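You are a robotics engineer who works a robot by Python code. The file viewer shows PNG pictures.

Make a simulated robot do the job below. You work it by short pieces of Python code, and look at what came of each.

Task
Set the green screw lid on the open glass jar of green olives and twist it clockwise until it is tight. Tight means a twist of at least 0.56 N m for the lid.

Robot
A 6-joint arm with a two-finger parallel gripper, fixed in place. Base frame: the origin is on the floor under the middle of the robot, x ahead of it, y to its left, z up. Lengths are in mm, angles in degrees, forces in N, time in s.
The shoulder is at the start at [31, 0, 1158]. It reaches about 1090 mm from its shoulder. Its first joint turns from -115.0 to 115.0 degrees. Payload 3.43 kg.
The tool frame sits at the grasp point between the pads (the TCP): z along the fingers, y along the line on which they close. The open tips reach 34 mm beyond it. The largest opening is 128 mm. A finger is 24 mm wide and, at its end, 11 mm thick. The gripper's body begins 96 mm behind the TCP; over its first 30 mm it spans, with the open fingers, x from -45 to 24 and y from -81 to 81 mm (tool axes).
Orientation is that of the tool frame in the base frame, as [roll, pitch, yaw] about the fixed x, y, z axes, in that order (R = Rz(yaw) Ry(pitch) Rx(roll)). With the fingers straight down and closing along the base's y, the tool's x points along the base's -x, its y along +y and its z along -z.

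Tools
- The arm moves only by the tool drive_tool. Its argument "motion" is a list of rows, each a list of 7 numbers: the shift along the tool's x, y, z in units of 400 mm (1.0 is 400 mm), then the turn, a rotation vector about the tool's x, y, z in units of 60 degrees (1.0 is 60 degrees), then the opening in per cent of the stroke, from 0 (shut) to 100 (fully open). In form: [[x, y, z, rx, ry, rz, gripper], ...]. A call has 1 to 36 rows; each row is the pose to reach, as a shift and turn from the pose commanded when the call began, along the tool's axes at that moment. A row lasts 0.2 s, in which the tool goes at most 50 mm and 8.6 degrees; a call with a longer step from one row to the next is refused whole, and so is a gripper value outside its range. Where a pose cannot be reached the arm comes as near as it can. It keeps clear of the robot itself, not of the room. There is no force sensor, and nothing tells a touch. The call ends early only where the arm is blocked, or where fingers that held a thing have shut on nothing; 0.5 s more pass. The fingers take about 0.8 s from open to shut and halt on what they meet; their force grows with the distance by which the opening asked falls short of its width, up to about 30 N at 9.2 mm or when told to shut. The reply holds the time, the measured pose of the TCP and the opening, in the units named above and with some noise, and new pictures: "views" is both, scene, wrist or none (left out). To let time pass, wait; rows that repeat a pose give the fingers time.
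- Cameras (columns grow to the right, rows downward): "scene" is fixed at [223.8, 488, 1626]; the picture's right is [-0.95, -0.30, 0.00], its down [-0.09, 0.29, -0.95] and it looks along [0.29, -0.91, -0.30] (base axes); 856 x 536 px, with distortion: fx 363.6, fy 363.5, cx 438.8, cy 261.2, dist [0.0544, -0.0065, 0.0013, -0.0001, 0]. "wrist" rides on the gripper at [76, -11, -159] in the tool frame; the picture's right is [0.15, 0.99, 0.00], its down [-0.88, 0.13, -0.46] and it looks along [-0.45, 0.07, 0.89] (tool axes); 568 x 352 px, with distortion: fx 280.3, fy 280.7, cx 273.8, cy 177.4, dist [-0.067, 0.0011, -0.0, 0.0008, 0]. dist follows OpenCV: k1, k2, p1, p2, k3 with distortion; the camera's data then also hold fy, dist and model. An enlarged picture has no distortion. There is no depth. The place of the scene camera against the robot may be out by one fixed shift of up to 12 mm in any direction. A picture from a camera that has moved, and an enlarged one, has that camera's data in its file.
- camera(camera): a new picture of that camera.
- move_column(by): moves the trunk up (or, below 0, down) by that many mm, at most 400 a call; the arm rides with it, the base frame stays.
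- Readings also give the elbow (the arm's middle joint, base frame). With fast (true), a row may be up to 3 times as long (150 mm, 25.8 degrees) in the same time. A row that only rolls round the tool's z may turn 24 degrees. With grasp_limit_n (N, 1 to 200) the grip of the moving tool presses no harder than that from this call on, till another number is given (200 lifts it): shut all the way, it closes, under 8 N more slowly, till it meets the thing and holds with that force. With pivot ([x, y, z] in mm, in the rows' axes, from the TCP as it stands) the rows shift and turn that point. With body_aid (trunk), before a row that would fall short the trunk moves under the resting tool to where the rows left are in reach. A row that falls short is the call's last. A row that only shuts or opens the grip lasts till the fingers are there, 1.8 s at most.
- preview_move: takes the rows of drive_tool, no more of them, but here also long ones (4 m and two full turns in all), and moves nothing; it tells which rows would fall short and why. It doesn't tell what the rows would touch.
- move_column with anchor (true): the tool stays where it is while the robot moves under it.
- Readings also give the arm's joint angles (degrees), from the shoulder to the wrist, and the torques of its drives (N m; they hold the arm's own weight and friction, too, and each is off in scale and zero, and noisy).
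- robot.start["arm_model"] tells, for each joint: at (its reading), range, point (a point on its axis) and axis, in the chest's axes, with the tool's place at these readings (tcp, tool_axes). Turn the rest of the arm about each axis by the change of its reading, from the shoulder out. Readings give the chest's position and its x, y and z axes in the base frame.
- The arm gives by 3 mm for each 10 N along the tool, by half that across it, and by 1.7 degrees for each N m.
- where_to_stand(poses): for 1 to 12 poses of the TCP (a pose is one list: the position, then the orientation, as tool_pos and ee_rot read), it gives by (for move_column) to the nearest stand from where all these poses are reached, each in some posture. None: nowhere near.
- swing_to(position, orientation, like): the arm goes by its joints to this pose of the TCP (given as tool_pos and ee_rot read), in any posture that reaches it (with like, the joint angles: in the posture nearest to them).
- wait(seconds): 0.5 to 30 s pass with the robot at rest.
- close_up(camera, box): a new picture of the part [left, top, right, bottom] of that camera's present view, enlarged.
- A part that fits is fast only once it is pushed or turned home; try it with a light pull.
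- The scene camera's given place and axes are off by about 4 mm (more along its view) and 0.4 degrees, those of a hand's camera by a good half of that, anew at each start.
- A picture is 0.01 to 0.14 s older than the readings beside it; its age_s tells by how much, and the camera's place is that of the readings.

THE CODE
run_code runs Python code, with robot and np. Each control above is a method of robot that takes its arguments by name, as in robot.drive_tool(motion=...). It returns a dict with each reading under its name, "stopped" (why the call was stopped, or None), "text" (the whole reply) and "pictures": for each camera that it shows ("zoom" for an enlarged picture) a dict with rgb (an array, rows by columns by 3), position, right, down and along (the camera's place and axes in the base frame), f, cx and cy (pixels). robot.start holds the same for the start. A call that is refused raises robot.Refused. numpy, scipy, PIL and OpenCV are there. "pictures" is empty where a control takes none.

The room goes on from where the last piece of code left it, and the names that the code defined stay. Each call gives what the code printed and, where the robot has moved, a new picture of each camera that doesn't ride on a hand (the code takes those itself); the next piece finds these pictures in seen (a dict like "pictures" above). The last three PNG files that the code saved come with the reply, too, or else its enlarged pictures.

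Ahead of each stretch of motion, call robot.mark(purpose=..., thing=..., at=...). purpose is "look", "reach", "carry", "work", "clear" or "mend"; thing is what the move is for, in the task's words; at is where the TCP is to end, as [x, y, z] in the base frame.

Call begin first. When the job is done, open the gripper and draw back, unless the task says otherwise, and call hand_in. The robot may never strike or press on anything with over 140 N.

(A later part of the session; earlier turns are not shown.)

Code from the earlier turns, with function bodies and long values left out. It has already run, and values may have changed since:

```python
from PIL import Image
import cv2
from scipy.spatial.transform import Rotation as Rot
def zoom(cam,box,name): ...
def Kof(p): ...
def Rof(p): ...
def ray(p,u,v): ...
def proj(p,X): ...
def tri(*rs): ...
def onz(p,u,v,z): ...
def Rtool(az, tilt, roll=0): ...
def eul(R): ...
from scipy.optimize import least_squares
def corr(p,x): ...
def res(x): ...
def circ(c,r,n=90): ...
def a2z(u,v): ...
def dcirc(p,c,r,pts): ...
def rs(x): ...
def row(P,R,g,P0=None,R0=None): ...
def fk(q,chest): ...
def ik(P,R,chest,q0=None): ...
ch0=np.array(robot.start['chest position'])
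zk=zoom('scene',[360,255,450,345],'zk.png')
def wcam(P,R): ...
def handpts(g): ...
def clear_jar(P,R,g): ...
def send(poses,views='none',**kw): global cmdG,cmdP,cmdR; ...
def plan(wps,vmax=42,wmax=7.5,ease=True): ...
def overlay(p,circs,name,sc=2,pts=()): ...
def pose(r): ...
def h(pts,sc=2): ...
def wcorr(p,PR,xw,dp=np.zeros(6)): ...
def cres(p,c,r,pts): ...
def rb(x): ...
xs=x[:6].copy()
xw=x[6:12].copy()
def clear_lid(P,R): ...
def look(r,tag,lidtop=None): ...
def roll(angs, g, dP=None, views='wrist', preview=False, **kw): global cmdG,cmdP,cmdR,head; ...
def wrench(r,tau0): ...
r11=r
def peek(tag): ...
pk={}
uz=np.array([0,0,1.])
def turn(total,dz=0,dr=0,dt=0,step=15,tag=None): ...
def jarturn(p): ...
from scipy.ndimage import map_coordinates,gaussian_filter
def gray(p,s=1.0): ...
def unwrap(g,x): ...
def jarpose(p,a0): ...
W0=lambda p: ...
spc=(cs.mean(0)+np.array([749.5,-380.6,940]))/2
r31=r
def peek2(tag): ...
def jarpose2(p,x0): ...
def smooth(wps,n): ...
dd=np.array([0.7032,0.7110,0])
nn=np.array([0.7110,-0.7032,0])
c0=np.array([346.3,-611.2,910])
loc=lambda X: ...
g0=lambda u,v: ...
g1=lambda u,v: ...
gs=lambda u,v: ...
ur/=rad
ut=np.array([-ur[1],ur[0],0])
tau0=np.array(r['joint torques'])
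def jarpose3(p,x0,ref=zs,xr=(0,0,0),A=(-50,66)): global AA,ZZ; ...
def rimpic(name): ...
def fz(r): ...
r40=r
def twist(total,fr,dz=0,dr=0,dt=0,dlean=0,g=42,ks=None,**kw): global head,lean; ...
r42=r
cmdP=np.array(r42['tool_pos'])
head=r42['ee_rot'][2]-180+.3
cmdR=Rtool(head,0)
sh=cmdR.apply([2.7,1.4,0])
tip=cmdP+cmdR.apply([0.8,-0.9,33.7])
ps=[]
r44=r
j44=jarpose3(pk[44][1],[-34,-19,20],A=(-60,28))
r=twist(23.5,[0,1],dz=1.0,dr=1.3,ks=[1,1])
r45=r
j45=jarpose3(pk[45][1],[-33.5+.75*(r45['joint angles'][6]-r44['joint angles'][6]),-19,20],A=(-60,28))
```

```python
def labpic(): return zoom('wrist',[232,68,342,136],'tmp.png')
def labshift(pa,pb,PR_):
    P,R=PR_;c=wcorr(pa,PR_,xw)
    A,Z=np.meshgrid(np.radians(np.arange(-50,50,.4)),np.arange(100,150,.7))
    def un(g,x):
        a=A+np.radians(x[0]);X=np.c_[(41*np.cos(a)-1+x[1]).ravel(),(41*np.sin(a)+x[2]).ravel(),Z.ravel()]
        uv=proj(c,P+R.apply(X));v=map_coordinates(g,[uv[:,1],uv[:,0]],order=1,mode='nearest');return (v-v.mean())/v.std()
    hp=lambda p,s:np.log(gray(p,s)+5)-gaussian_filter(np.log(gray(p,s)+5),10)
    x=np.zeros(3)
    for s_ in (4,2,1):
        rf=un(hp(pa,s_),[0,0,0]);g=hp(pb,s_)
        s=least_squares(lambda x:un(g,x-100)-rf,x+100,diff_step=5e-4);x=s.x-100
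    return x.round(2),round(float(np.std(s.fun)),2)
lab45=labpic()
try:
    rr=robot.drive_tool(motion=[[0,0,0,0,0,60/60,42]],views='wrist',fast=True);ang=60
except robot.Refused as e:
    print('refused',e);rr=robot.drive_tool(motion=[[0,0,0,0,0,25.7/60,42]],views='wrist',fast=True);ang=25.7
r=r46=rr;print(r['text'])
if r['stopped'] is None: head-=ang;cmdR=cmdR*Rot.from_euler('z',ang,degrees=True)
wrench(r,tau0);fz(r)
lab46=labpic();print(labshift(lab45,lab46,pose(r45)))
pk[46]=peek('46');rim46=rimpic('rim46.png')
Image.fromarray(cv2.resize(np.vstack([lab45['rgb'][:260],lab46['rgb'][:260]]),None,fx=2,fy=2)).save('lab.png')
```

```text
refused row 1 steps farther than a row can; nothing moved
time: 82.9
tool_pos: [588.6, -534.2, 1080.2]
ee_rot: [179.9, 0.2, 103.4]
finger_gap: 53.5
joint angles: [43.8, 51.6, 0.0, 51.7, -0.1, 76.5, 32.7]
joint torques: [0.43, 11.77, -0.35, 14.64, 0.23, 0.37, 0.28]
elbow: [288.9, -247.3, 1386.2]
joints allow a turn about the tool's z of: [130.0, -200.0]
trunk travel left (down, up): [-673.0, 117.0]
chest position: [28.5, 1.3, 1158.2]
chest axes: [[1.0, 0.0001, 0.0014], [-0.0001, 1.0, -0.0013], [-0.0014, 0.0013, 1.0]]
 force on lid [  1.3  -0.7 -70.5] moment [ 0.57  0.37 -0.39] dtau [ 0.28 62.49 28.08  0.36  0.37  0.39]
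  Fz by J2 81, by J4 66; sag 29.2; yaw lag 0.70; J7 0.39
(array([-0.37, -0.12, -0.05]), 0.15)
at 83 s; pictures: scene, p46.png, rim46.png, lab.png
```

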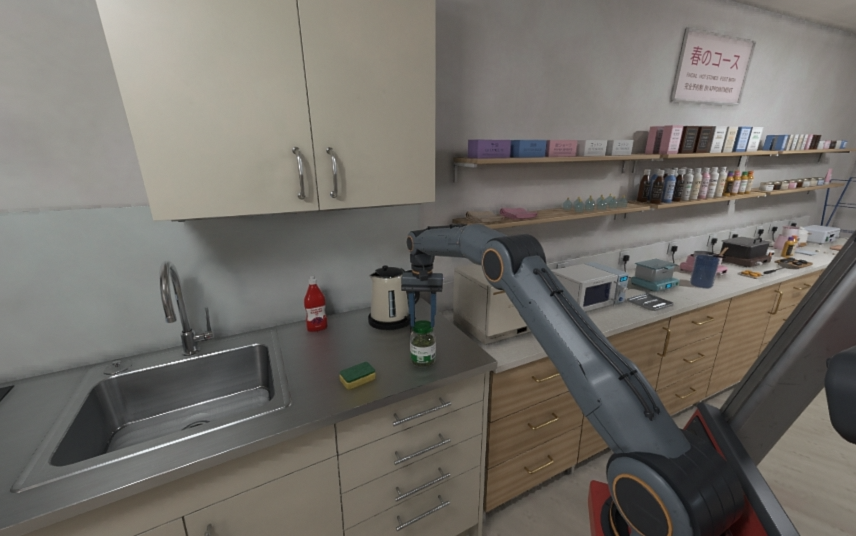

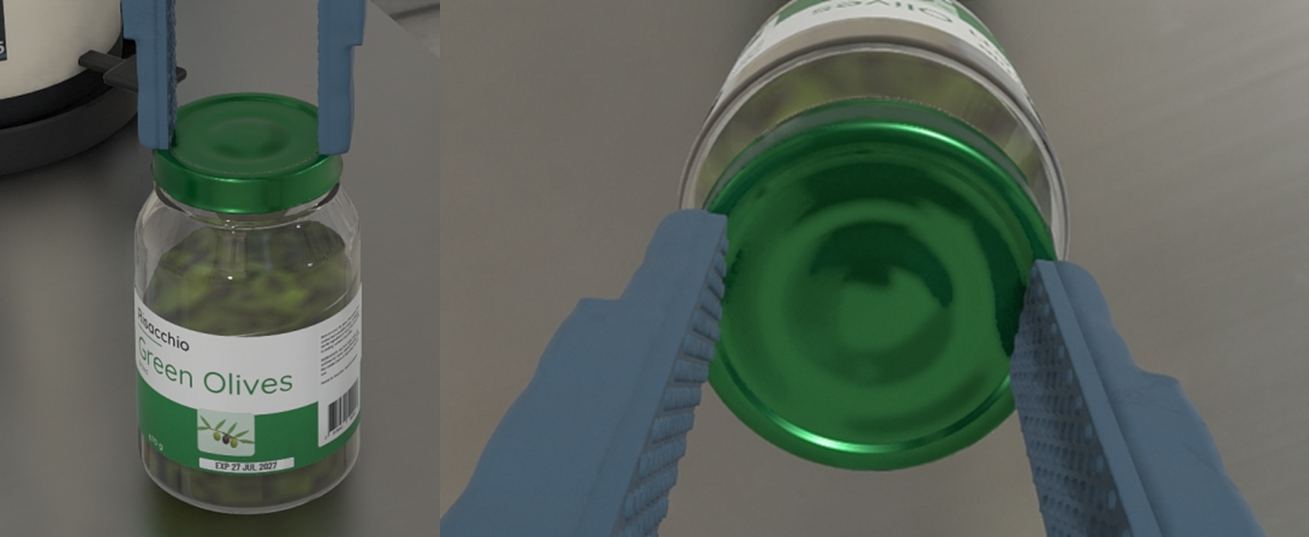

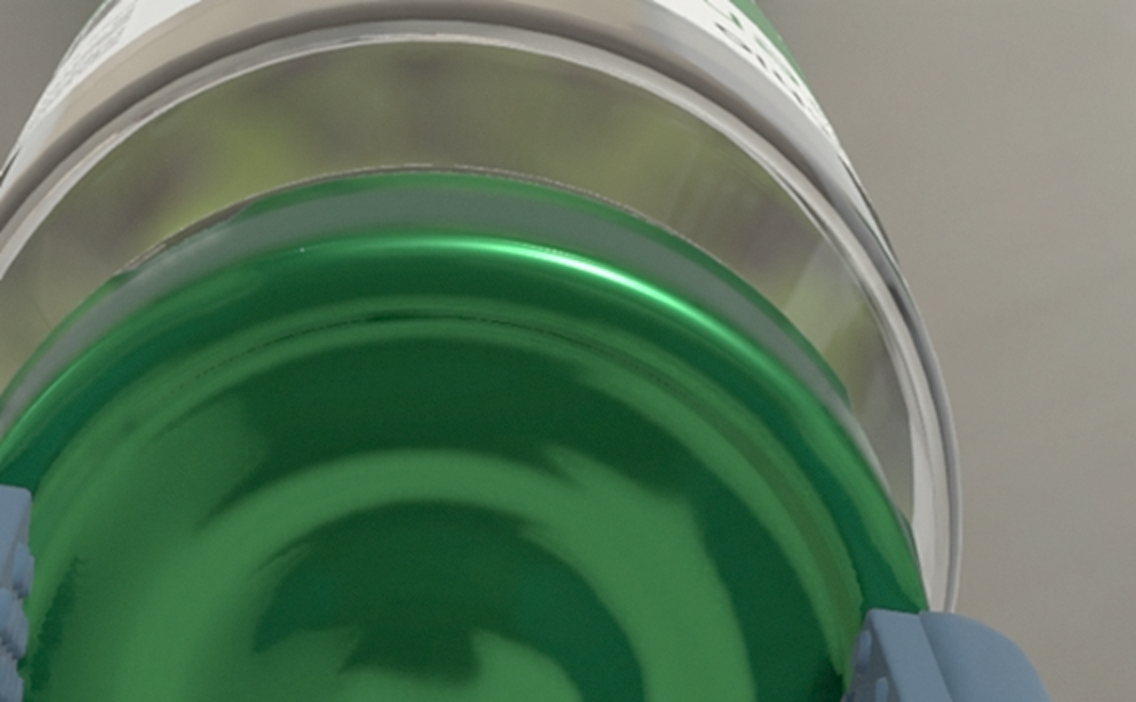

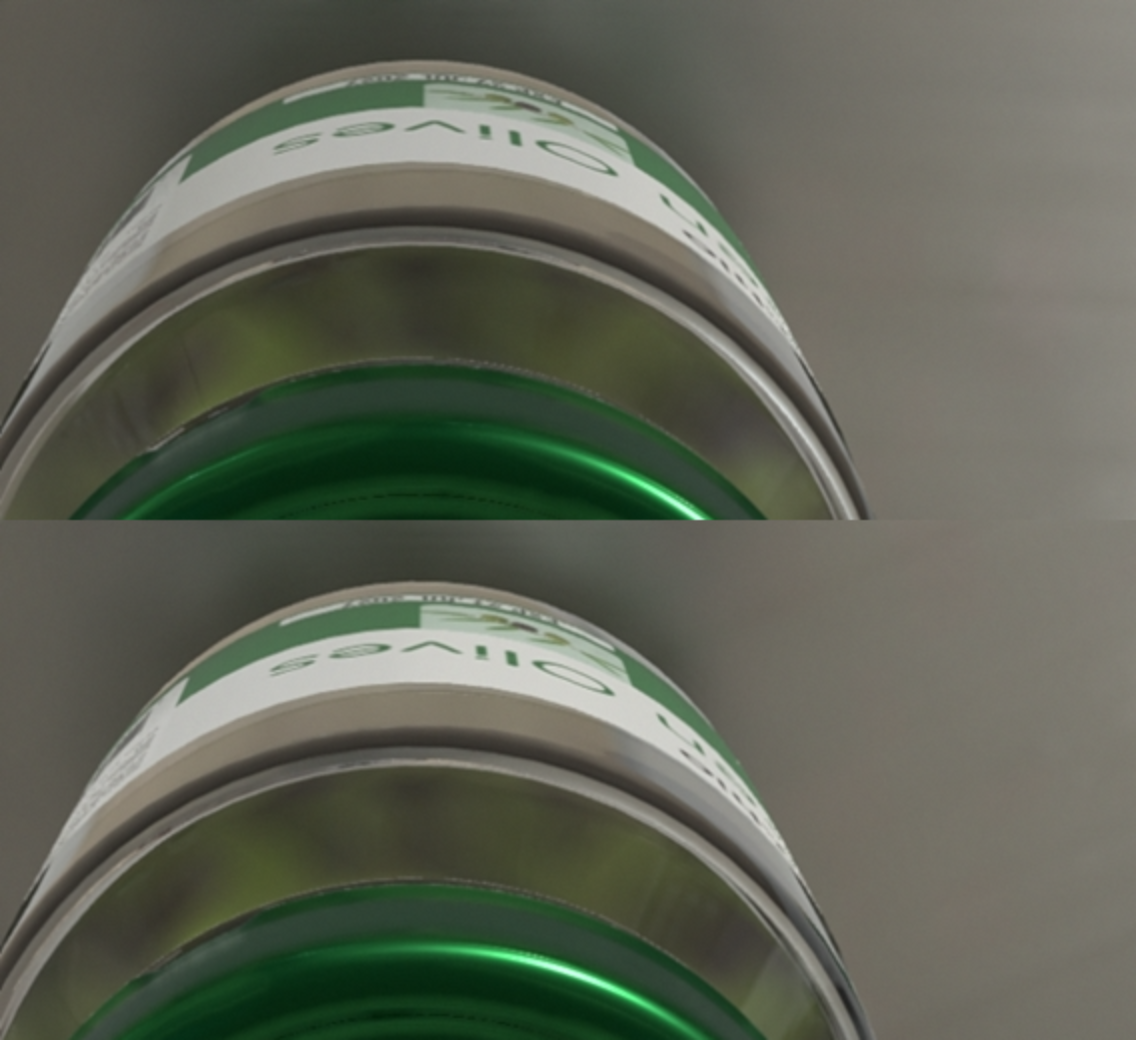

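```python
j46=jarpose3(pk[46][1],[14,-19,20]);print(j46)
r=twist(17,[1],dz=12.5,dr=-0.5,dlean=0.35,ks=[1],fast=True);r47=r
lab47=labpic();print('label vs hand',labshift(lab46,lab47,pose(r46)))
pk[47]=peek('47');j47=jarpose3(pk[47][1],[j46[0][0]+13,-19,20]);print(j47)
rim47=rimpic('rim47.png')
print('hand',r47['joint angles'][6]-r46['joint angles'][6],'jar',j47[0][0]-j46[0][0])
```

```text
(array([ 13.6 , -19.36,  19.57]), 0.09)
time: 83.6
tool_pos: [586.0, -536.5, 1081.6]
ee_rot: [179.9, 0.3, 93.1]
finger_gap: 53.5
joint angles: [43.9, 51.2, 0.0, 52.2, -0.2, 76.3, 43.1]
joint torques: [0.63, -43.07, -0.17, -9.81, -0.03, -0.84, -0.01]
elbow: [287.7, -245.4, 1388.9]
joints allow a turn about the tool's z of: [130.0, -210.0]
trunk travel left (down, up): [-673.0, 117.0]
chest position: [30.4, -1.7, 1157.6]
chest axes: [[1.0, 0.0, 0.0001], [0.0, 1.0, 0.0], [-0.0001, 0.0, 1.0]]
stopped in row 1: the arm was blocked; the commanded pose is now the measured one
stopped stopped in row 1: the arm was blocked; the commanded pose is now the measured one cmd [ 586.  -533.6 1038.5] [-179.12, -0.74, 85.99]
 force on lid [  1.9  -2.2 -10.9] moment [ 0.08 -0.13 -0.1 ] dtau [ 0.48  7.65  3.63  0.1  -0.84  0.1 ]
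  Fz by J2 10, by J4 11; sag 43.1; yaw lag 7.40; J7 0.10
label vs hand (array([ 1.54,  0.63, -1.35]), 0.12)
(array([ 25.88, -21.04,  18.64]), 0.16)
hand 10.399999999999999 jar 12.28
at 84 s; pictures: scene, p47.png, rim47.png
```

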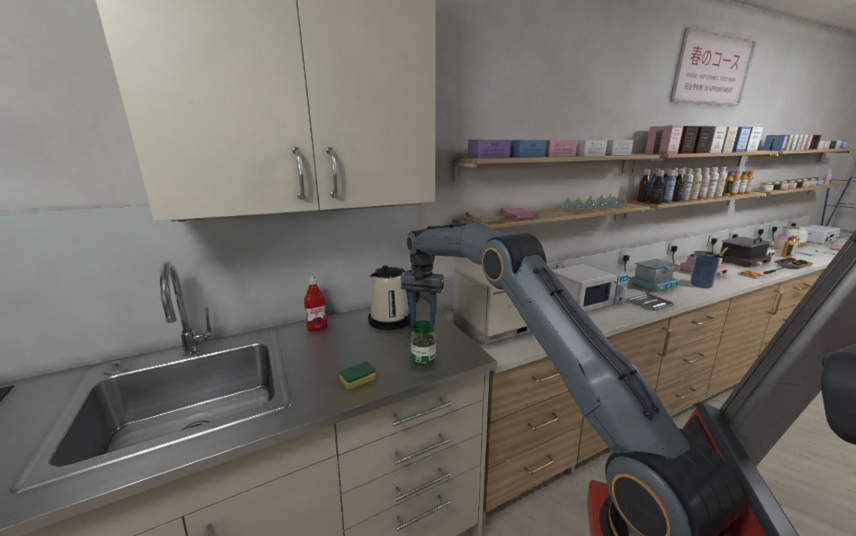

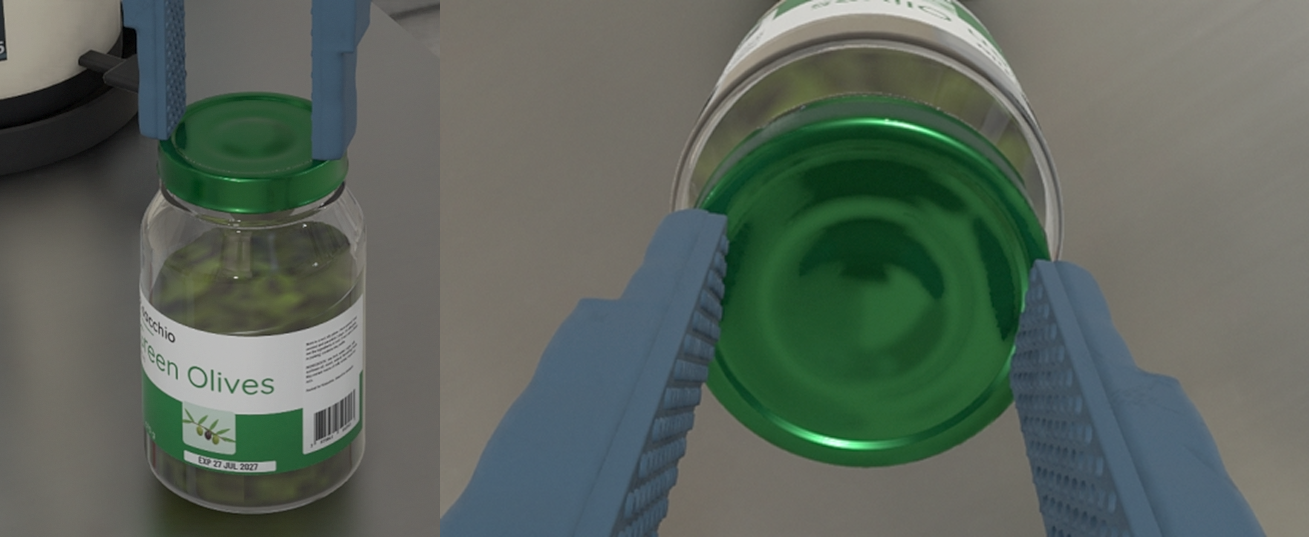

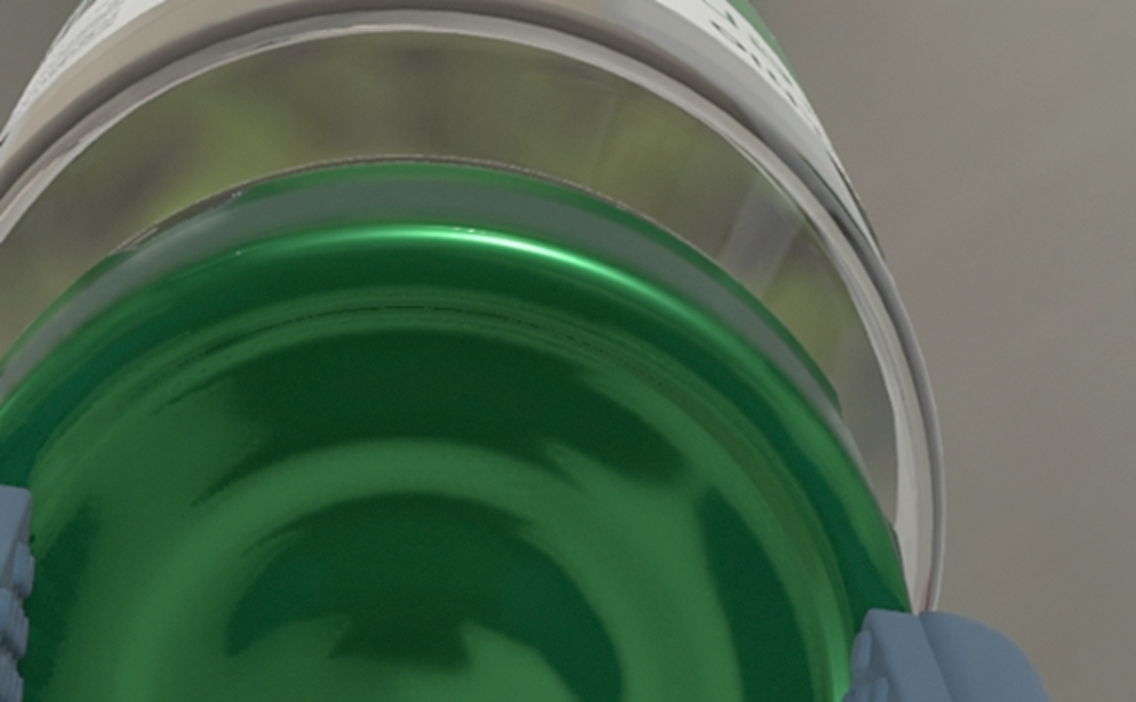

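```python
cmdP=np.array(r47['tool_pos']);head=r47['ee_rot'][2]-180;lean=0.;cmdR=Rtool(head,0)
za=zoom('scene',[262,388,302,416],'za.png')
Image.fromarray(np.clip((za['rgb'].astype(float)-50)*2.6,0,255).astype(np.uint8)).save('za.png');print(za['f'])
zb=zoom('scene',[5,470,55,502],'zb.png')
Image.fromarray(np.clip((zb['rgb'].astype(float)-50)*2.6,0,255).astype(np.uint8)).save('zb.png')
print([onz(corr(zk,xs),u,v,910).round(0) for u,v in[(212,410),(320,448),(440,425)]])
w=r31['pictures']['wrist']['rgb'];Image.fromarray(cv2.resize(w[130:290,390:568],None,fx=5,fy=5,interpolation=cv2.INTER_CUBIC)).save('zc2.png')
```

```text
5809.6
[array([ 890., -721.,  910.]), array([ 796., -695.,  910.]), array([ 732., -749.,  910.])]
at 84 s; pictures: za.png, zb.png, zc2.png
```

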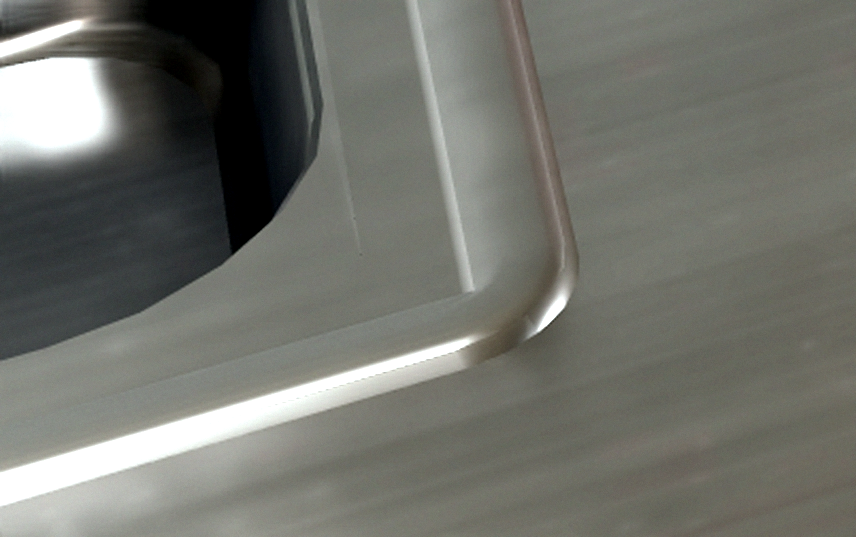

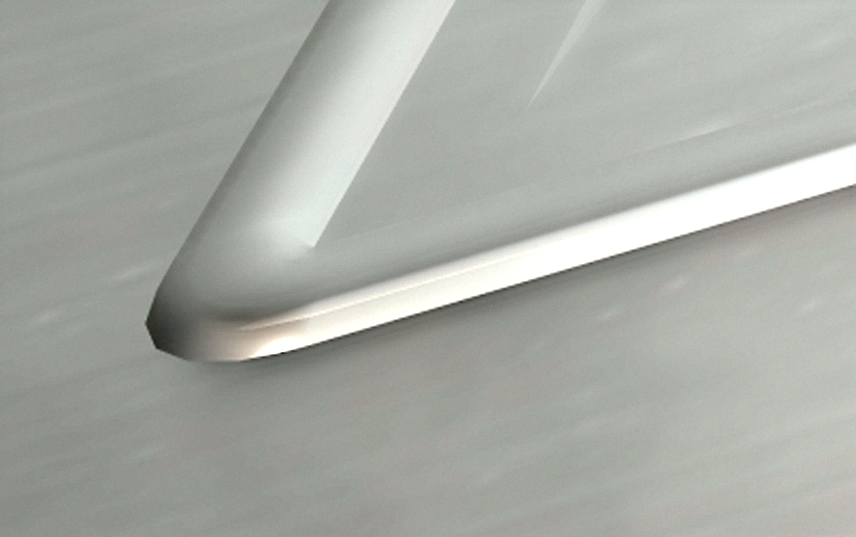

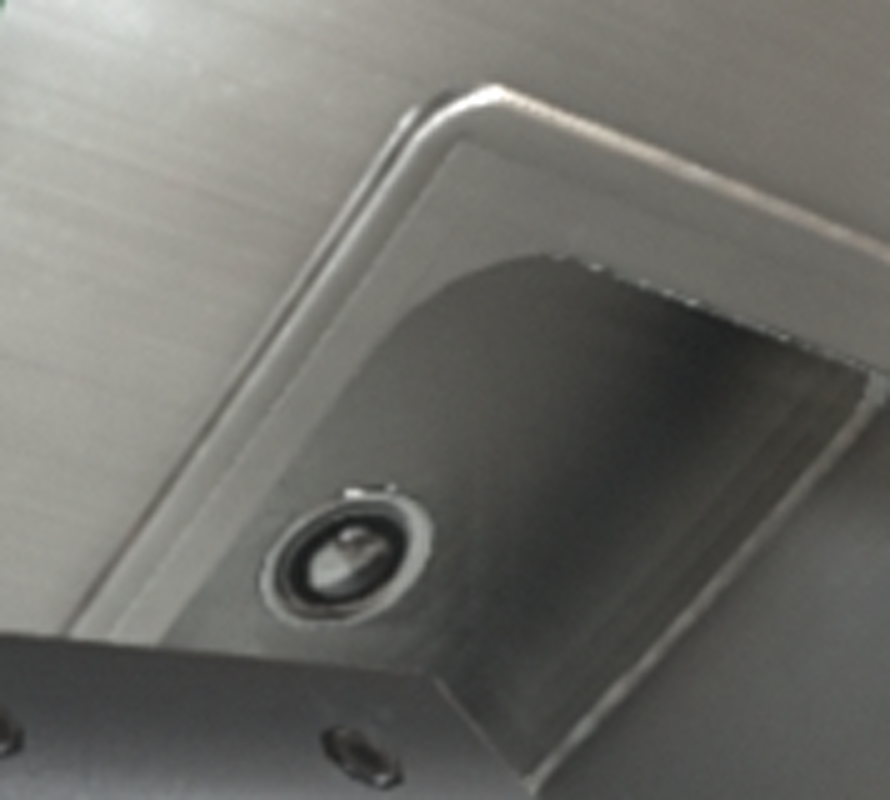

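```python
jxy=np.array([607.3,-556.7])+j47[0][1:];print(jxy)
wp=c0+598*dd+118*nn;azw=np.degrees(np.arctan2(wp[1]+1,wp[0]-31));print(wp,azw)
for P_,R_ in (([*wp[:2],982],Rtool(azw,7)),([*wp[:2],1030],Rtool(azw,7)),(np.array([*wp[:2],1052])+6*dd-Rtool(azw,10).apply([12,0,33.7]),Rtool(azw,10))):
    print(ik(np.array(P_),R_,ch0+[1.3,0,0])[0].round(1),robot.preview_move(motion=[row(P_,R_,42)])['text'])
robot.mark(purpose='reach',thing='glass jar of green olives',at=[float(jxy[0]),float(jxy[1]),982.])
b=cmdP.copy()
def onaxis(z,hh,t,g,xy=None):
    R=Rtool(hh,t);return (np.array([*(jxy if xy is None else xy),z-8])-R.apply([0,0,8]),R,g)
ps=[(b+5*uz,cmdR,42),(b+5*uz,cmdR,83)]+[onaxis(z,hh,t,83) for z,hh,t in[(1082,-83,.5),(1070,-75.5,1.6),(1052,-67.5,3),(1030,-59.5,4.5),(1008,-52,5.8),(991,-46.5,6.7),(982,-44,7)]]
r=send(ps,views='wrist');r48=r;head=-44.
pk[48]=peek('48')
```

```text
[ 586.26 -538.06]
[ 850.7116 -268.9996  910.    ] -18.104834119930434
[18.1 70.8  0.  28.2  0.  74.  -0. ] every row is in reach
[18.1 70.7 -0.  21.9  0.  80.4 -0. ] every row is in reach
[17.8 72.3  0.  11.2 -0.1 86.3  0.3] would fall short: row 1 (row 1: the arm is stretched; short by 9.0 mm and 1.0 degrees; no clear posture reaches the last pose from here; it does with the tool turned by [-5.0, -14.0, 0.0] degrees about the base axes; with body_aid the robot looks for a place from which the rows are in reach)
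time: 86.5
tool_pos: [588.0, -539.4, 978.4]
ee_rot: [-179.7, 7.1, 135.7]
finger_gap: 106.4
joint angles: [43.9, 51.2, 0.0, 66.8, -0.4, 54.9, 0.7]
joint torques: [0.48, -49.17, -0.34, -12.39, -0.17, -0.22, -0.12]
elbow: [287.7, -245.4, 1388.9]
joints allow a turn about the tool's z of: [170.0, -170.0]
trunk travel left (down, up): [-673.0, 117.0]
chest position: [30.5, -1.8, 1158.0]
chest axes: [[1.0, 0.0, -0.0001], [0.0, 1.0, 0.0001], [0.0001, -0.0001, 1.0]]
stopped None cmd [ 585.6 -537.4  981.9] [-180.0, 7.0, 136.0]
at 86 s; pictures: scene, p48.png
```

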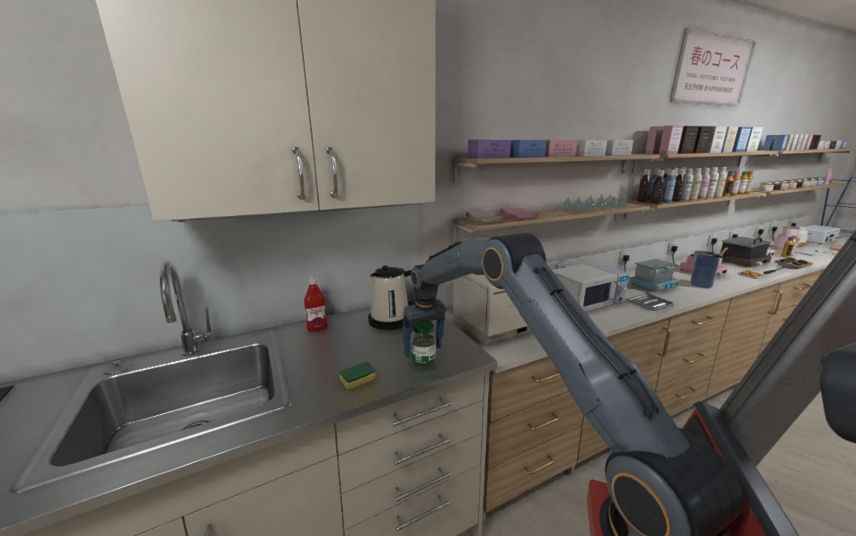

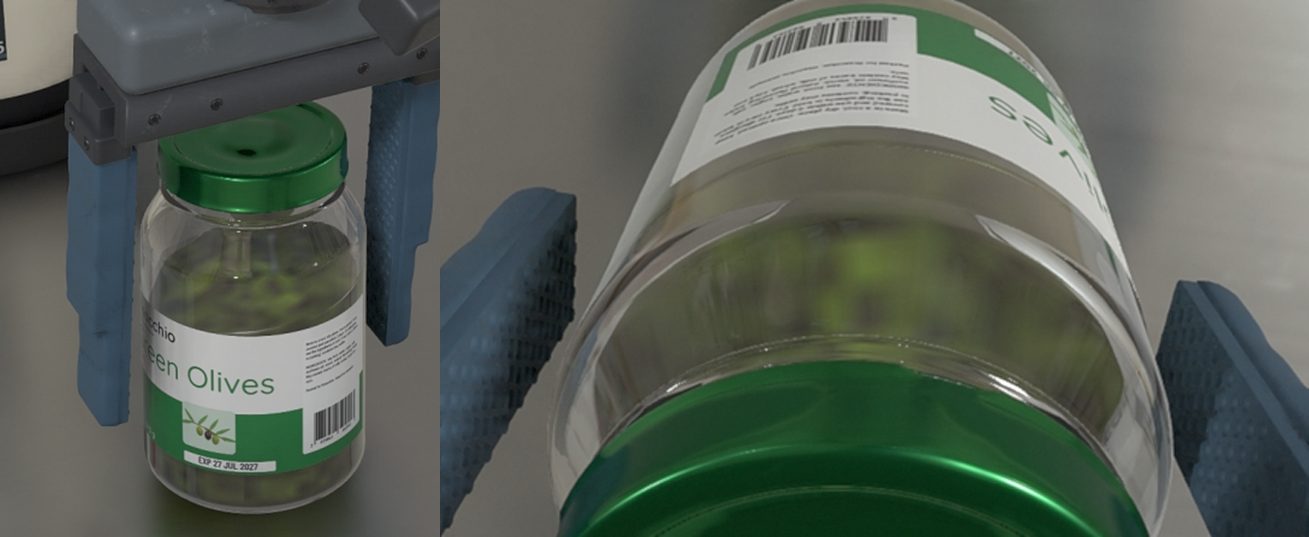

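```python
cmdP=np.array([587.7,-539.2,978.7]);cmdR=Rot.from_euler('xyz',[-179.85,7.1,135.8],degrees=True)
P_,R_,_=onaxis(982,-44,7,0);P_=P_+R_.apply([0,-0.8,0])
r=send([(P_,R_,74),(P_,R_,0)],views='wrist');r49=r
a0=zoom('wrist',[185,80,361,209],'tmp.png')
assert 79<r['finger_gap']<84
wp=c0+592*dd+116*nn
robot.mark(purpose='carry',thing='glass jar of green olives',at=[float(wp[0])+5,float(wp[1])+5,982.])
p0=cmdP*[1,1,0];v=wp*[1,1,0]-p0;Lh=np.linalg.norm(v);v/=Lh;print(Lh,(spc-p0)@v)
ps=smooth([(p0+992*uz+1*v,Rtool(-44,7),0),(p0+1020*uz+45*v,Rtool(-41,7),0),(p0+1036*uz+120*v,Rtool(-35,7),0),(p0+1036*uz+250*v,Rtool(-26,7),0),(p0+1028*uz+(Lh-45)*v,Rtool(-20,7),0),(p0+1008*uz+(Lh-6)*v,Rtool(-18,7),0),(p0+995*uz+Lh*v,Rtool(-18,7),0)],26)
print([(round((p[0]-p0)@v),round(p[0][2])) for p in ps]);print(robot.preview_move(motion=[row(*p) for p in ps])['text'])
r=send(ps,views='wrist');head=-18.;r50=r
ww=r['pictures']['wrist'];Image.fromarray(cv2.resize(ww['rgb'],None,fx=2,fy=2)).save('ww.png')
s50=zoom('scene',[255,340,355,425],'s50.png')
w50=zoom('wrist',[200,40,440,230],'w50.png')
```

```text
time: 87.8
tool_pos: [584.7, -536.0, 982.8]
ee_rot: [-179.7, 7.1, 136.2]
finger_gap: 83.4
joint angles: [44.0, 50.6, 0.0, 67.4, -0.3, 54.9, 0.0]
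joint torques: [0.09, -49.66, -0.28, -12.86, -0.02, -0.07, -0.05]
elbow: [283.1, -244.4, 1393.3]
joints allow a turn about the tool's z of: [170.0, -170.0]
trunk travel left (down, up): [-673.0, 117.0]
chest position: [30.4, -1.8, 1158.0]
chest axes: [[1.0, 0.0, 0.0], [0.0, 1.0, 0.0001], [0.0, -0.0001, 1.0]]
stopped None cmd [ 585.  -538.   981.9] [-180.0, 7.0, 136.0]
372.0803174482576 226.39555953160755
[(0, 984), (0, 988), (2, 994), (7, 1001), (18, 1009), (34, 1016), (50, 1022), (69, 1028), (89, 1033), (112, 1036), (135, 1036), (159, 1036), (183, 1036), (208, 1036), (232, 1036), (255, 1036), (278, 1035), (299, 1033), (318, 1030), (334, 1026), (349, 1020), (360, 1013), (367, 1007), (370, 1001), (372, 997), (372, 995)]
every row is in reach
time: 94.2
tool_pos: [843.2, -270.9, 994.5]
ee_rot: [179.9, 6.9, 162.1]
finger_gap: 83.4
joint angles: [18.4, 68.1, 0.0, 31.8, 0.1, 73.2, -0.6]
joint torques: [0.46, -66.17, -0.24, -17.59, -0.03, -0.56, -0.11]
elbow: [415.6, -128.4, 1279.4]
joints allow a turn about the tool's z of: [170.0, -170.0]
trunk travel left (down, up): [-673.0, 117.0]
chest position: [30.7, -1.9, 1158.0]
chest axes: [[1.0, 0.0, -0.0003], [0.0, 1.0, 0.0002], [0.0003, -0.0002, 1.0]]
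stopped None cmd [ 845.1 -271.9  995. ] [-180.0, 7.0, 162.0]
at 94 s; pictures: scene, ww.png, s50.png, w50.png
```

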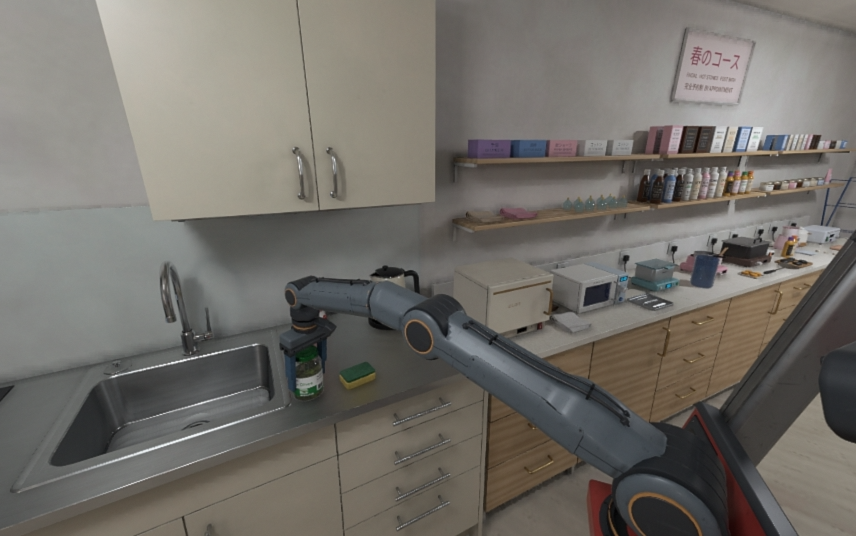

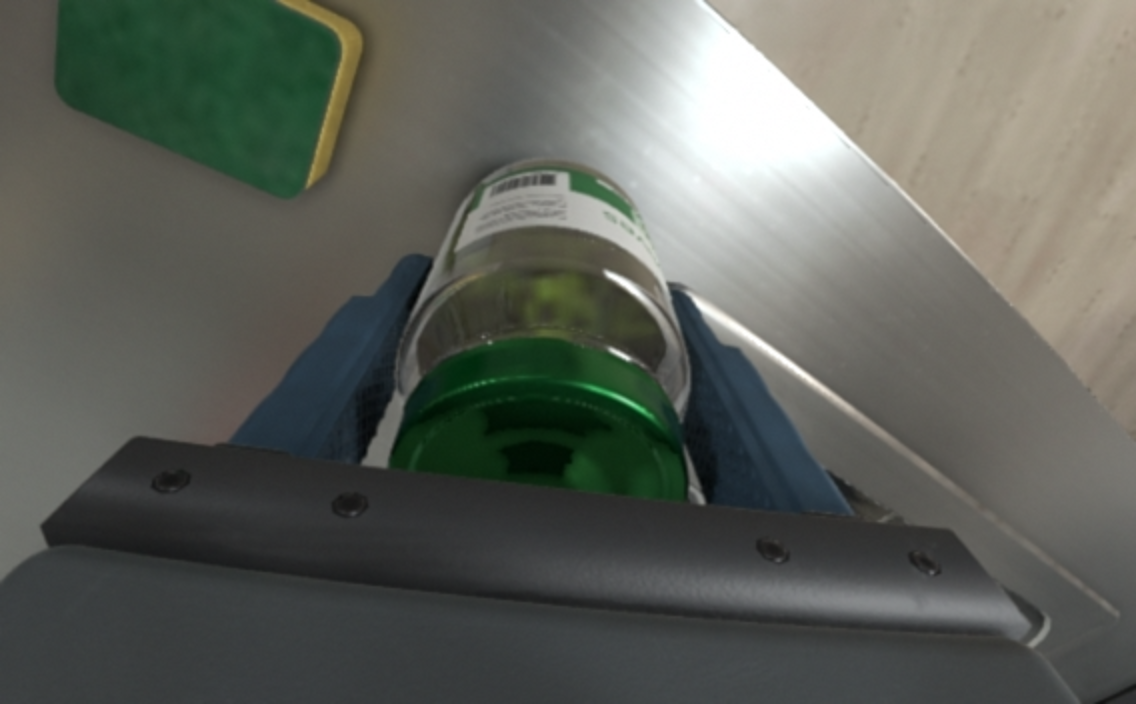

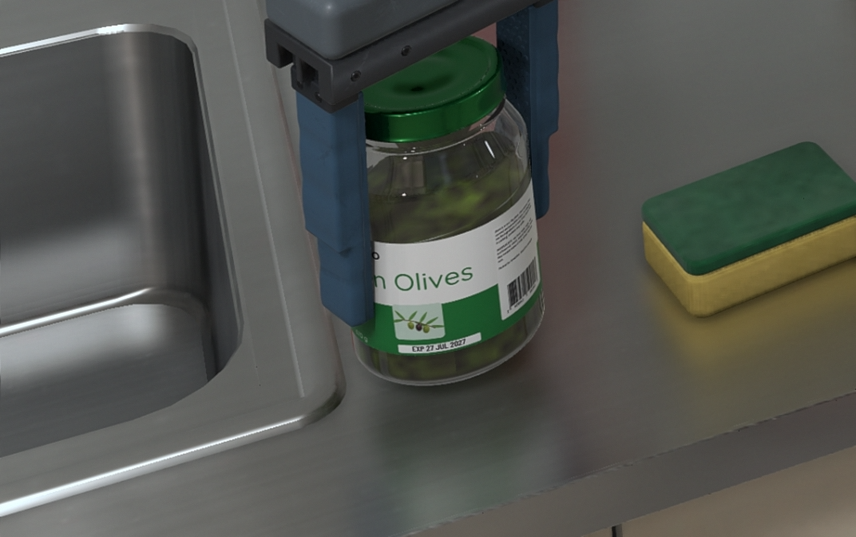

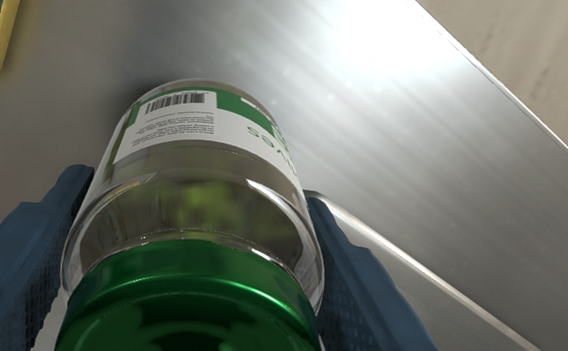

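```python
ur=np.r_[wp[:2]-[31,-1],0];rad=np.linalg.norm(ur)+6;ur/=np.linalg.norm(ur);ut=np.array([-ur[1],ur[0],0])
tau0=np.array([0.3,-56.0,0,-13.2,-0.06,-0.27,-0.11])
def peek3(tag):
    a=zoom('wrist',[185,50,361,209],'tmp.png');b=zoom('scene',[262,335,352,415],'tmp.png')
    A=cv2.resize(a['rgb'],None,fx=537/a['rgb'].shape[0],fy=537/a['rgb'].shape[0],interpolation=cv2.INTER_CUBIC)
    im=np.hstack([b['rgb'][:537,200:660],A[:537,100:-100]]);im=np.clip(255*(im/255.)**0.8,0,255).astype(np.uint8)
    import os;os.remove('tmp.png');Image.fromarray(im).save('p'+str(tag)+'.png');pk[tag]=(a,b);return a,b
def quiet(ps,**kw):
    import io,contextlib
    with contextlib.redirect_stdout(io.StringIO()): r=send(ps,views='wrist',**kw)
    print('t',r['time'],'loc',loc(np.array(r['tool_pos'])),'cmd',loc(cmdP),'rot',r['ee_rot'],'gap',r['finger_gap'],'q',r['joint angles'],'stopped',r['stopped'])
    w=wrench(r,tau0);print('  F_d %.1f F_n %.1f'%(w[:3]@dd,w[:3]@nn));return r
b=cmdP.copy()
r=quiet([(b-4*uz+1*nn,cmdR,0),(b-10*uz+2*nn+1*dd,cmdR,0),(b-13*uz+3*nn+3*dd,cmdR,0),(b-13*uz+3*nn+7*dd,cmdR,0),(b-13*uz+3*nn+11*dd,cmdR,0),(b-13*uz+3*nn+14*dd,cmdR,0)])
peek3(51)
```

```text
t 95.8 loc [606.5 117.3 983.5] cmd [606. 119. 982.] rot [-180.0, 6.9, 162.1] gap 83.4 q [17.6, 73.2, 0.0, 23.3, -0.1, 76.7, 0.2] stopped None
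 force on lid [3.9 4.1 1.7] moment [-0.39  0.08 -0.01] dtau [-4.74 -3.45 -1.17  0.97 -0.78 -0.03]
  F_d 5.6 F_n -0.1
at 96 s; pictures: scene, p51.png
```

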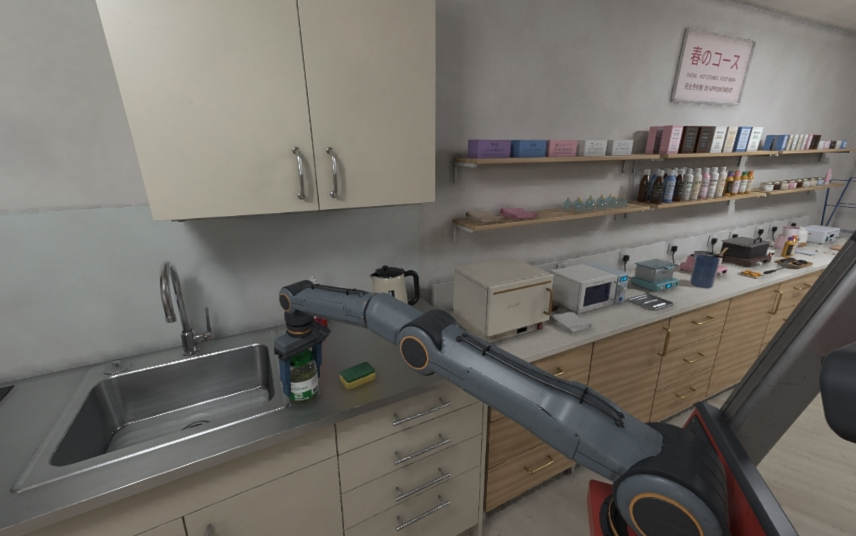

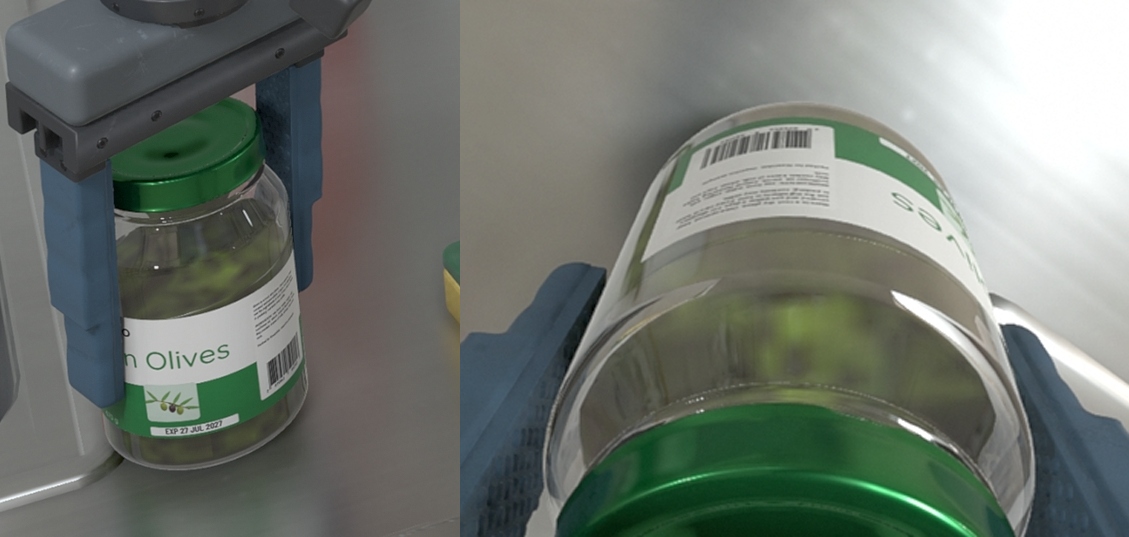

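```python
r=quiet([(cmdP+2.5*dd-0.7*uz,cmdR,0)])
peek3(52)
Image.fromarray(cv2.resize(np.clip(1.5*np.dstack([pk[51][1]['rgb'][...,1],pk[52][1]['rgb'][...,1],pk[52][1]['rgb'][...,1]]),0,255).astype(np.uint8)[60:500,220:560],None,fx=2.3,fy=2.3)).save('d.png')
```

```text
t 96.3 loc [606.4 117.7 984.8] cmd [608.5 119.  981.3] rot [-179.9, 6.8, 162.2] gap 83.5 q [17.5, 74.0, 0.0, 21.7, -0.2, 77.5, 0.3] stopped None
 force on lid [4.3 5.3 0.9] moment [-0.41  0.13 -0.07] dtau [-5.89 -1.25 -1.13  1.3  -0.72  0.02]
  F_d 6.8 F_n -0.7
at 96 s; pictures: scene, p52.png, d.png
```

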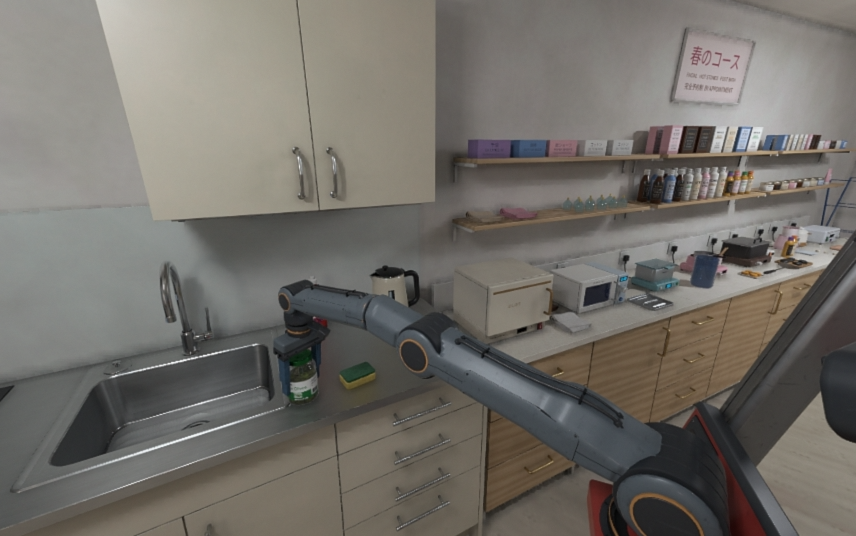

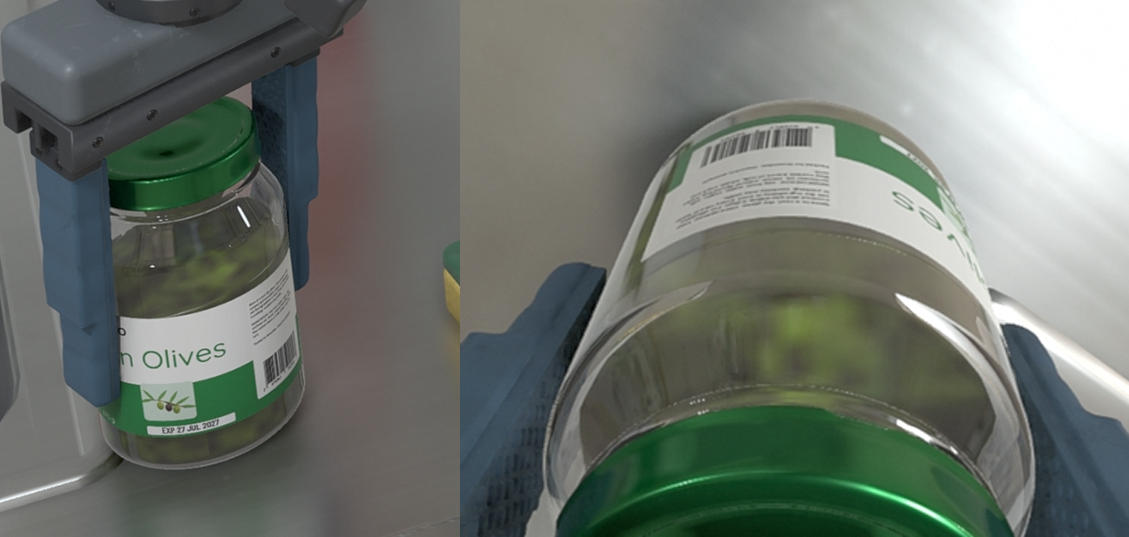

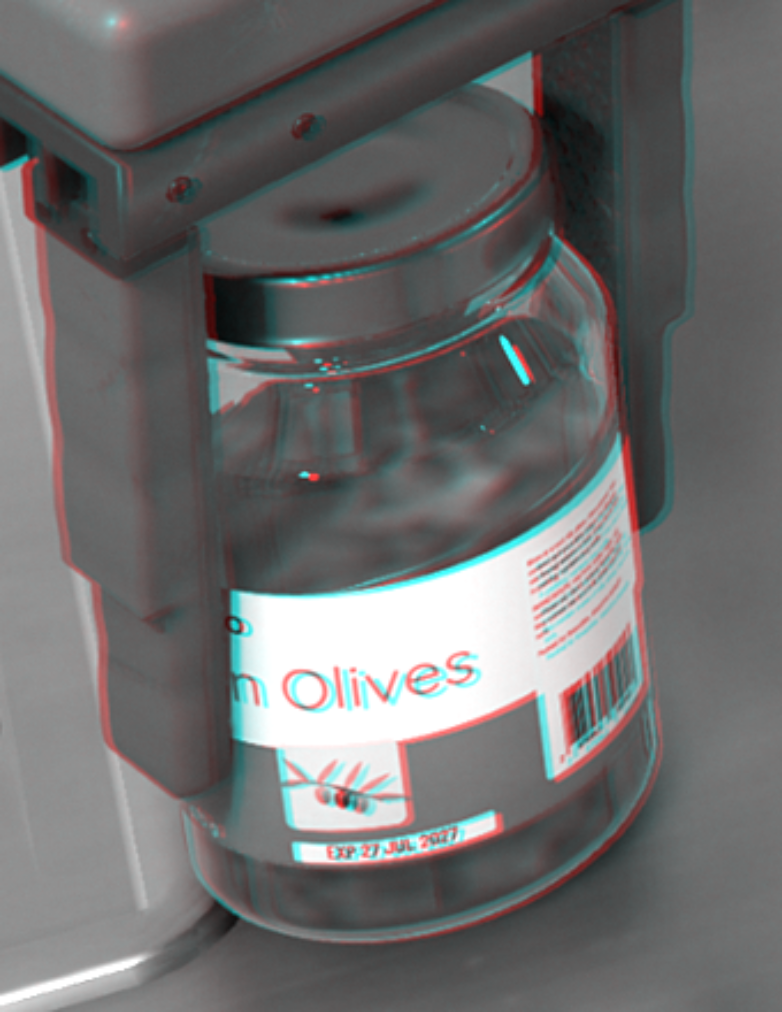

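```python
b=cmdP-6.0*dd+0.3*uz
jw=(b+cmdR.apply([0,0,8]))[:2]+1.0*dd[:2]-1.5*nn[:2];print(jw,loc(np.r_[jw,0]))
def tippose(z,hh,t,g,off=np.zeros(3)):
    R=Rtool(hh,t);return (np.array([*jw,z])+off-R.apply([11.5,0,33.7]),R,g)
for hh in (-20,-30,-45,-56):
    for t in (14,16):
        P_,R_,_=tippose(1051,hh,t,42,-5*ur);print(hh,t,ik(P_,R_,np.array(r['chest position']))[0].round(1))
robot.mark(purpose='reach',thing='green screw lid',at=[float(jw[0]),float(jw[1]),1081.])
ps=[(b+3*dd,cmdR,0),(b,cmdR,0),(b,cmdR,80)]+[onaxis(z,hh,t,80,jw) for z,hh,t in[(990,-18,7.5),(1012,-19,9.3),(1040,-21,12),(1066,-23,14.3),(1083,-24.5,15.6)]]+[tippose(1054,-25,16,80,-5*ur),tippose(1054,-25,16,42,-5*ur)]
print([loc(p[0]).tolist() for p in ps]);pv=robot.preview_move(motion=[row(*p) for p in ps])['text'];print(pv)
assert pv.startswith('every')
r=quiet(ps);head=-25.;r53=r;print(r['joint torques'])
peek3(53)
```

```text
[ 855.15093707 -265.03877759] [603.9 118.4   0. ]
-20 14 [17.5 59.   0.  37.8 -0.6 69.2  2.6]
-20 16 [17.5 56.4 -0.  43.1 -0.8 64.5  2.7]
-30 14 [16.8 59.5 -0.  37.  -3.4 70.  14. ]
-30 16 [16.7 56.8  0.  42.3 -4.  65.4 14.5]
-45 14 [15.8 61.3  0.  33.5 -7.1 73.1 30.5]
-45 16 [15.5 58.6  0.  39.  -8.4 68.7 31.6]
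-56 14 [15.2 63.8  0.  28.6 -9.3 77.1 42.1]
-56 16 [ 14.7  60.9   0.   34.5 -11.   72.8  43.4]
[[605.5, 119.0, 981.6], [602.5, 119.0, 981.6], [602.5, 119.0, 981.6], [603.5, 117.4, 989.9], [603.4, 117.2, 1011.9], [603.3, 116.8, 1039.8], [603.2, 116.5, 1065.8], [603.2, 116.4, 1082.7], [602.3, 115.6, 1089.6], [602.3, 115.6, 1089.6]]
every row is in reach
t 99.9 loc [ 603.5  114.1 1088.7] cmd [ 602.3  115.6 1089.6] rot [-179.8, 16.2, 155.1] gap 53.7 q [16.9, 56.0, 0.0, 43.5, -2.7, 64.5, 8.8] stopped None
 force on lid [ 1.2 -0.3 -0.2] moment [-0.05  0.24 -0.05] dtau [-0.1   3.09 -0.75 -0.1  -0.09  0.01]
  F_d 0.6 F_n 1.1
[0.2, -52.91, -0.3, -13.95, -0.16, -0.36, -0.1]
at 100 s; pictures: scene, p53.png
```

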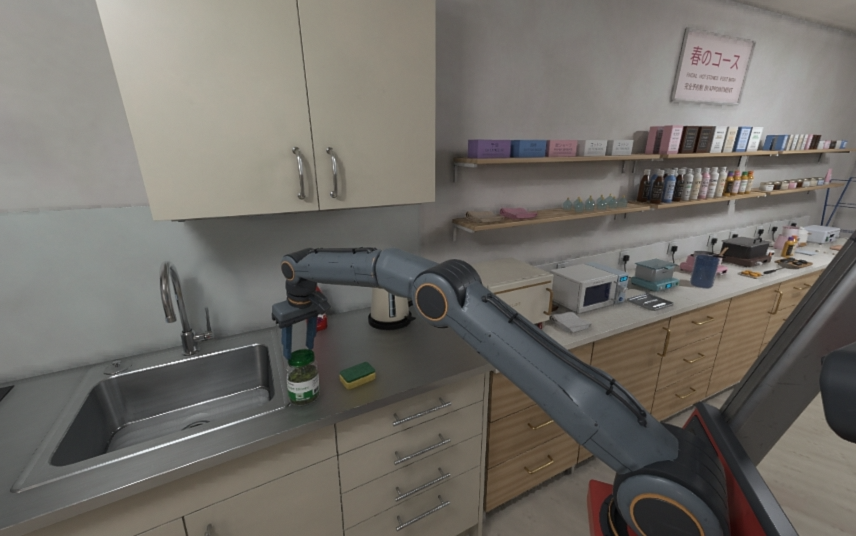

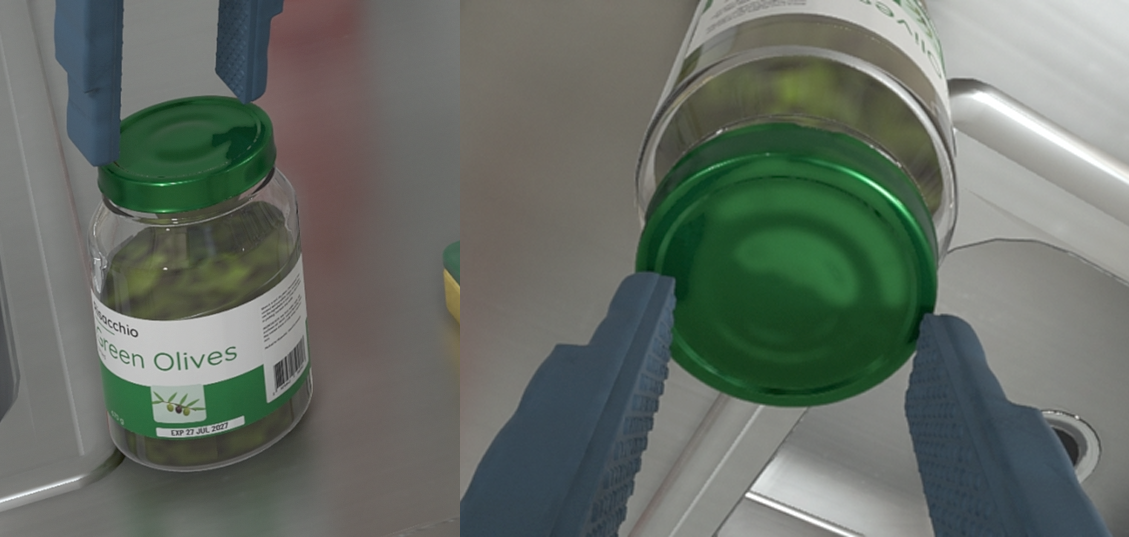

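```python
def lidfit(p,PR_,z,rl=34.4):
    P,R=PR_
    q=dict(p);Rn=wcam(P,R)
    q['position']=P+R.apply([77.3,-10.3,-160.3])
    for k in('right','down','along'): q[k]=Rn[k]
    hsv=cv2.cvtColor(p['rgb'],cv2.COLOR_RGB2HSV);m=((hsv[...,0]>52)&(hsv[...,0]<85)&(hsv[...,1]>110)).astype(np.uint8)
    m=cv2.morphologyEx(m,cv2.MORPH_OPEN,np.ones((3,3),np.uint8))
    cs,_=cv2.findContours(m,cv2.RETR_EXTERNAL,cv2.CHAIN_APPROX_NONE);c=max(cs,key=cv2.contourArea)[:,0]
    hull=cv2.convexHull(c)[:,0];vm=(c[:,1].min()+c[:,1].max())/2
    pts=np.array([onz(q,u,v,z) for u,v in hull if v>vm+3])
    s=least_squares(lambda x:np.linalg.norm(pts[:,:2]-x[:2],axis=1)-rl,pts[:,:2].mean(0)+R.apply([20,0,0])[:2],loss='soft_l1',f_scale=.3)
    C=np.r_[s.x,z];return C,R.inv().apply(C-P).round(1),np.median(np.abs(s.fun)).round(2)
print(lidfit(pk[11][0],pose(r11),1047.3));print(lidfit(pk[40][0],pose(r40),1045))
C,Ct,e=lidfit(pk[53][0],pose(r53),1045);print(C,Ct,e,loc(C))
P,R=pose(r53);E=P+R.apply([11.5,0,33.7]);print('edge',E,'edge-lid',(E-C).round(1),'radial',(E-C)@ur,'tang',(E-C)@ut)
```

```text
(array([ 608.50447662, -558.04137295, 1047.3       ]), array([ 1.1,  0.2, 22.9]), np.float64(0.07))
(array([ 588.68547631, -533.8862301 , 1045.        ]), array([-0.2,  0.8, 35.1]), np.float64(0.06))
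[ 853.38422364 -266.28326976 1045.        ] [ 9.2 -2.7 42.8] 0.16 [ 601.8  118.  1045. ]
edge [ 850.26161823 -261.81559742 1053.12990223] edge-lid [-3.1  4.5  8.1] radial -4.373376220923768 tang 3.2533584414224888
at 100 s; pictures: none, as the robot has not moved
```

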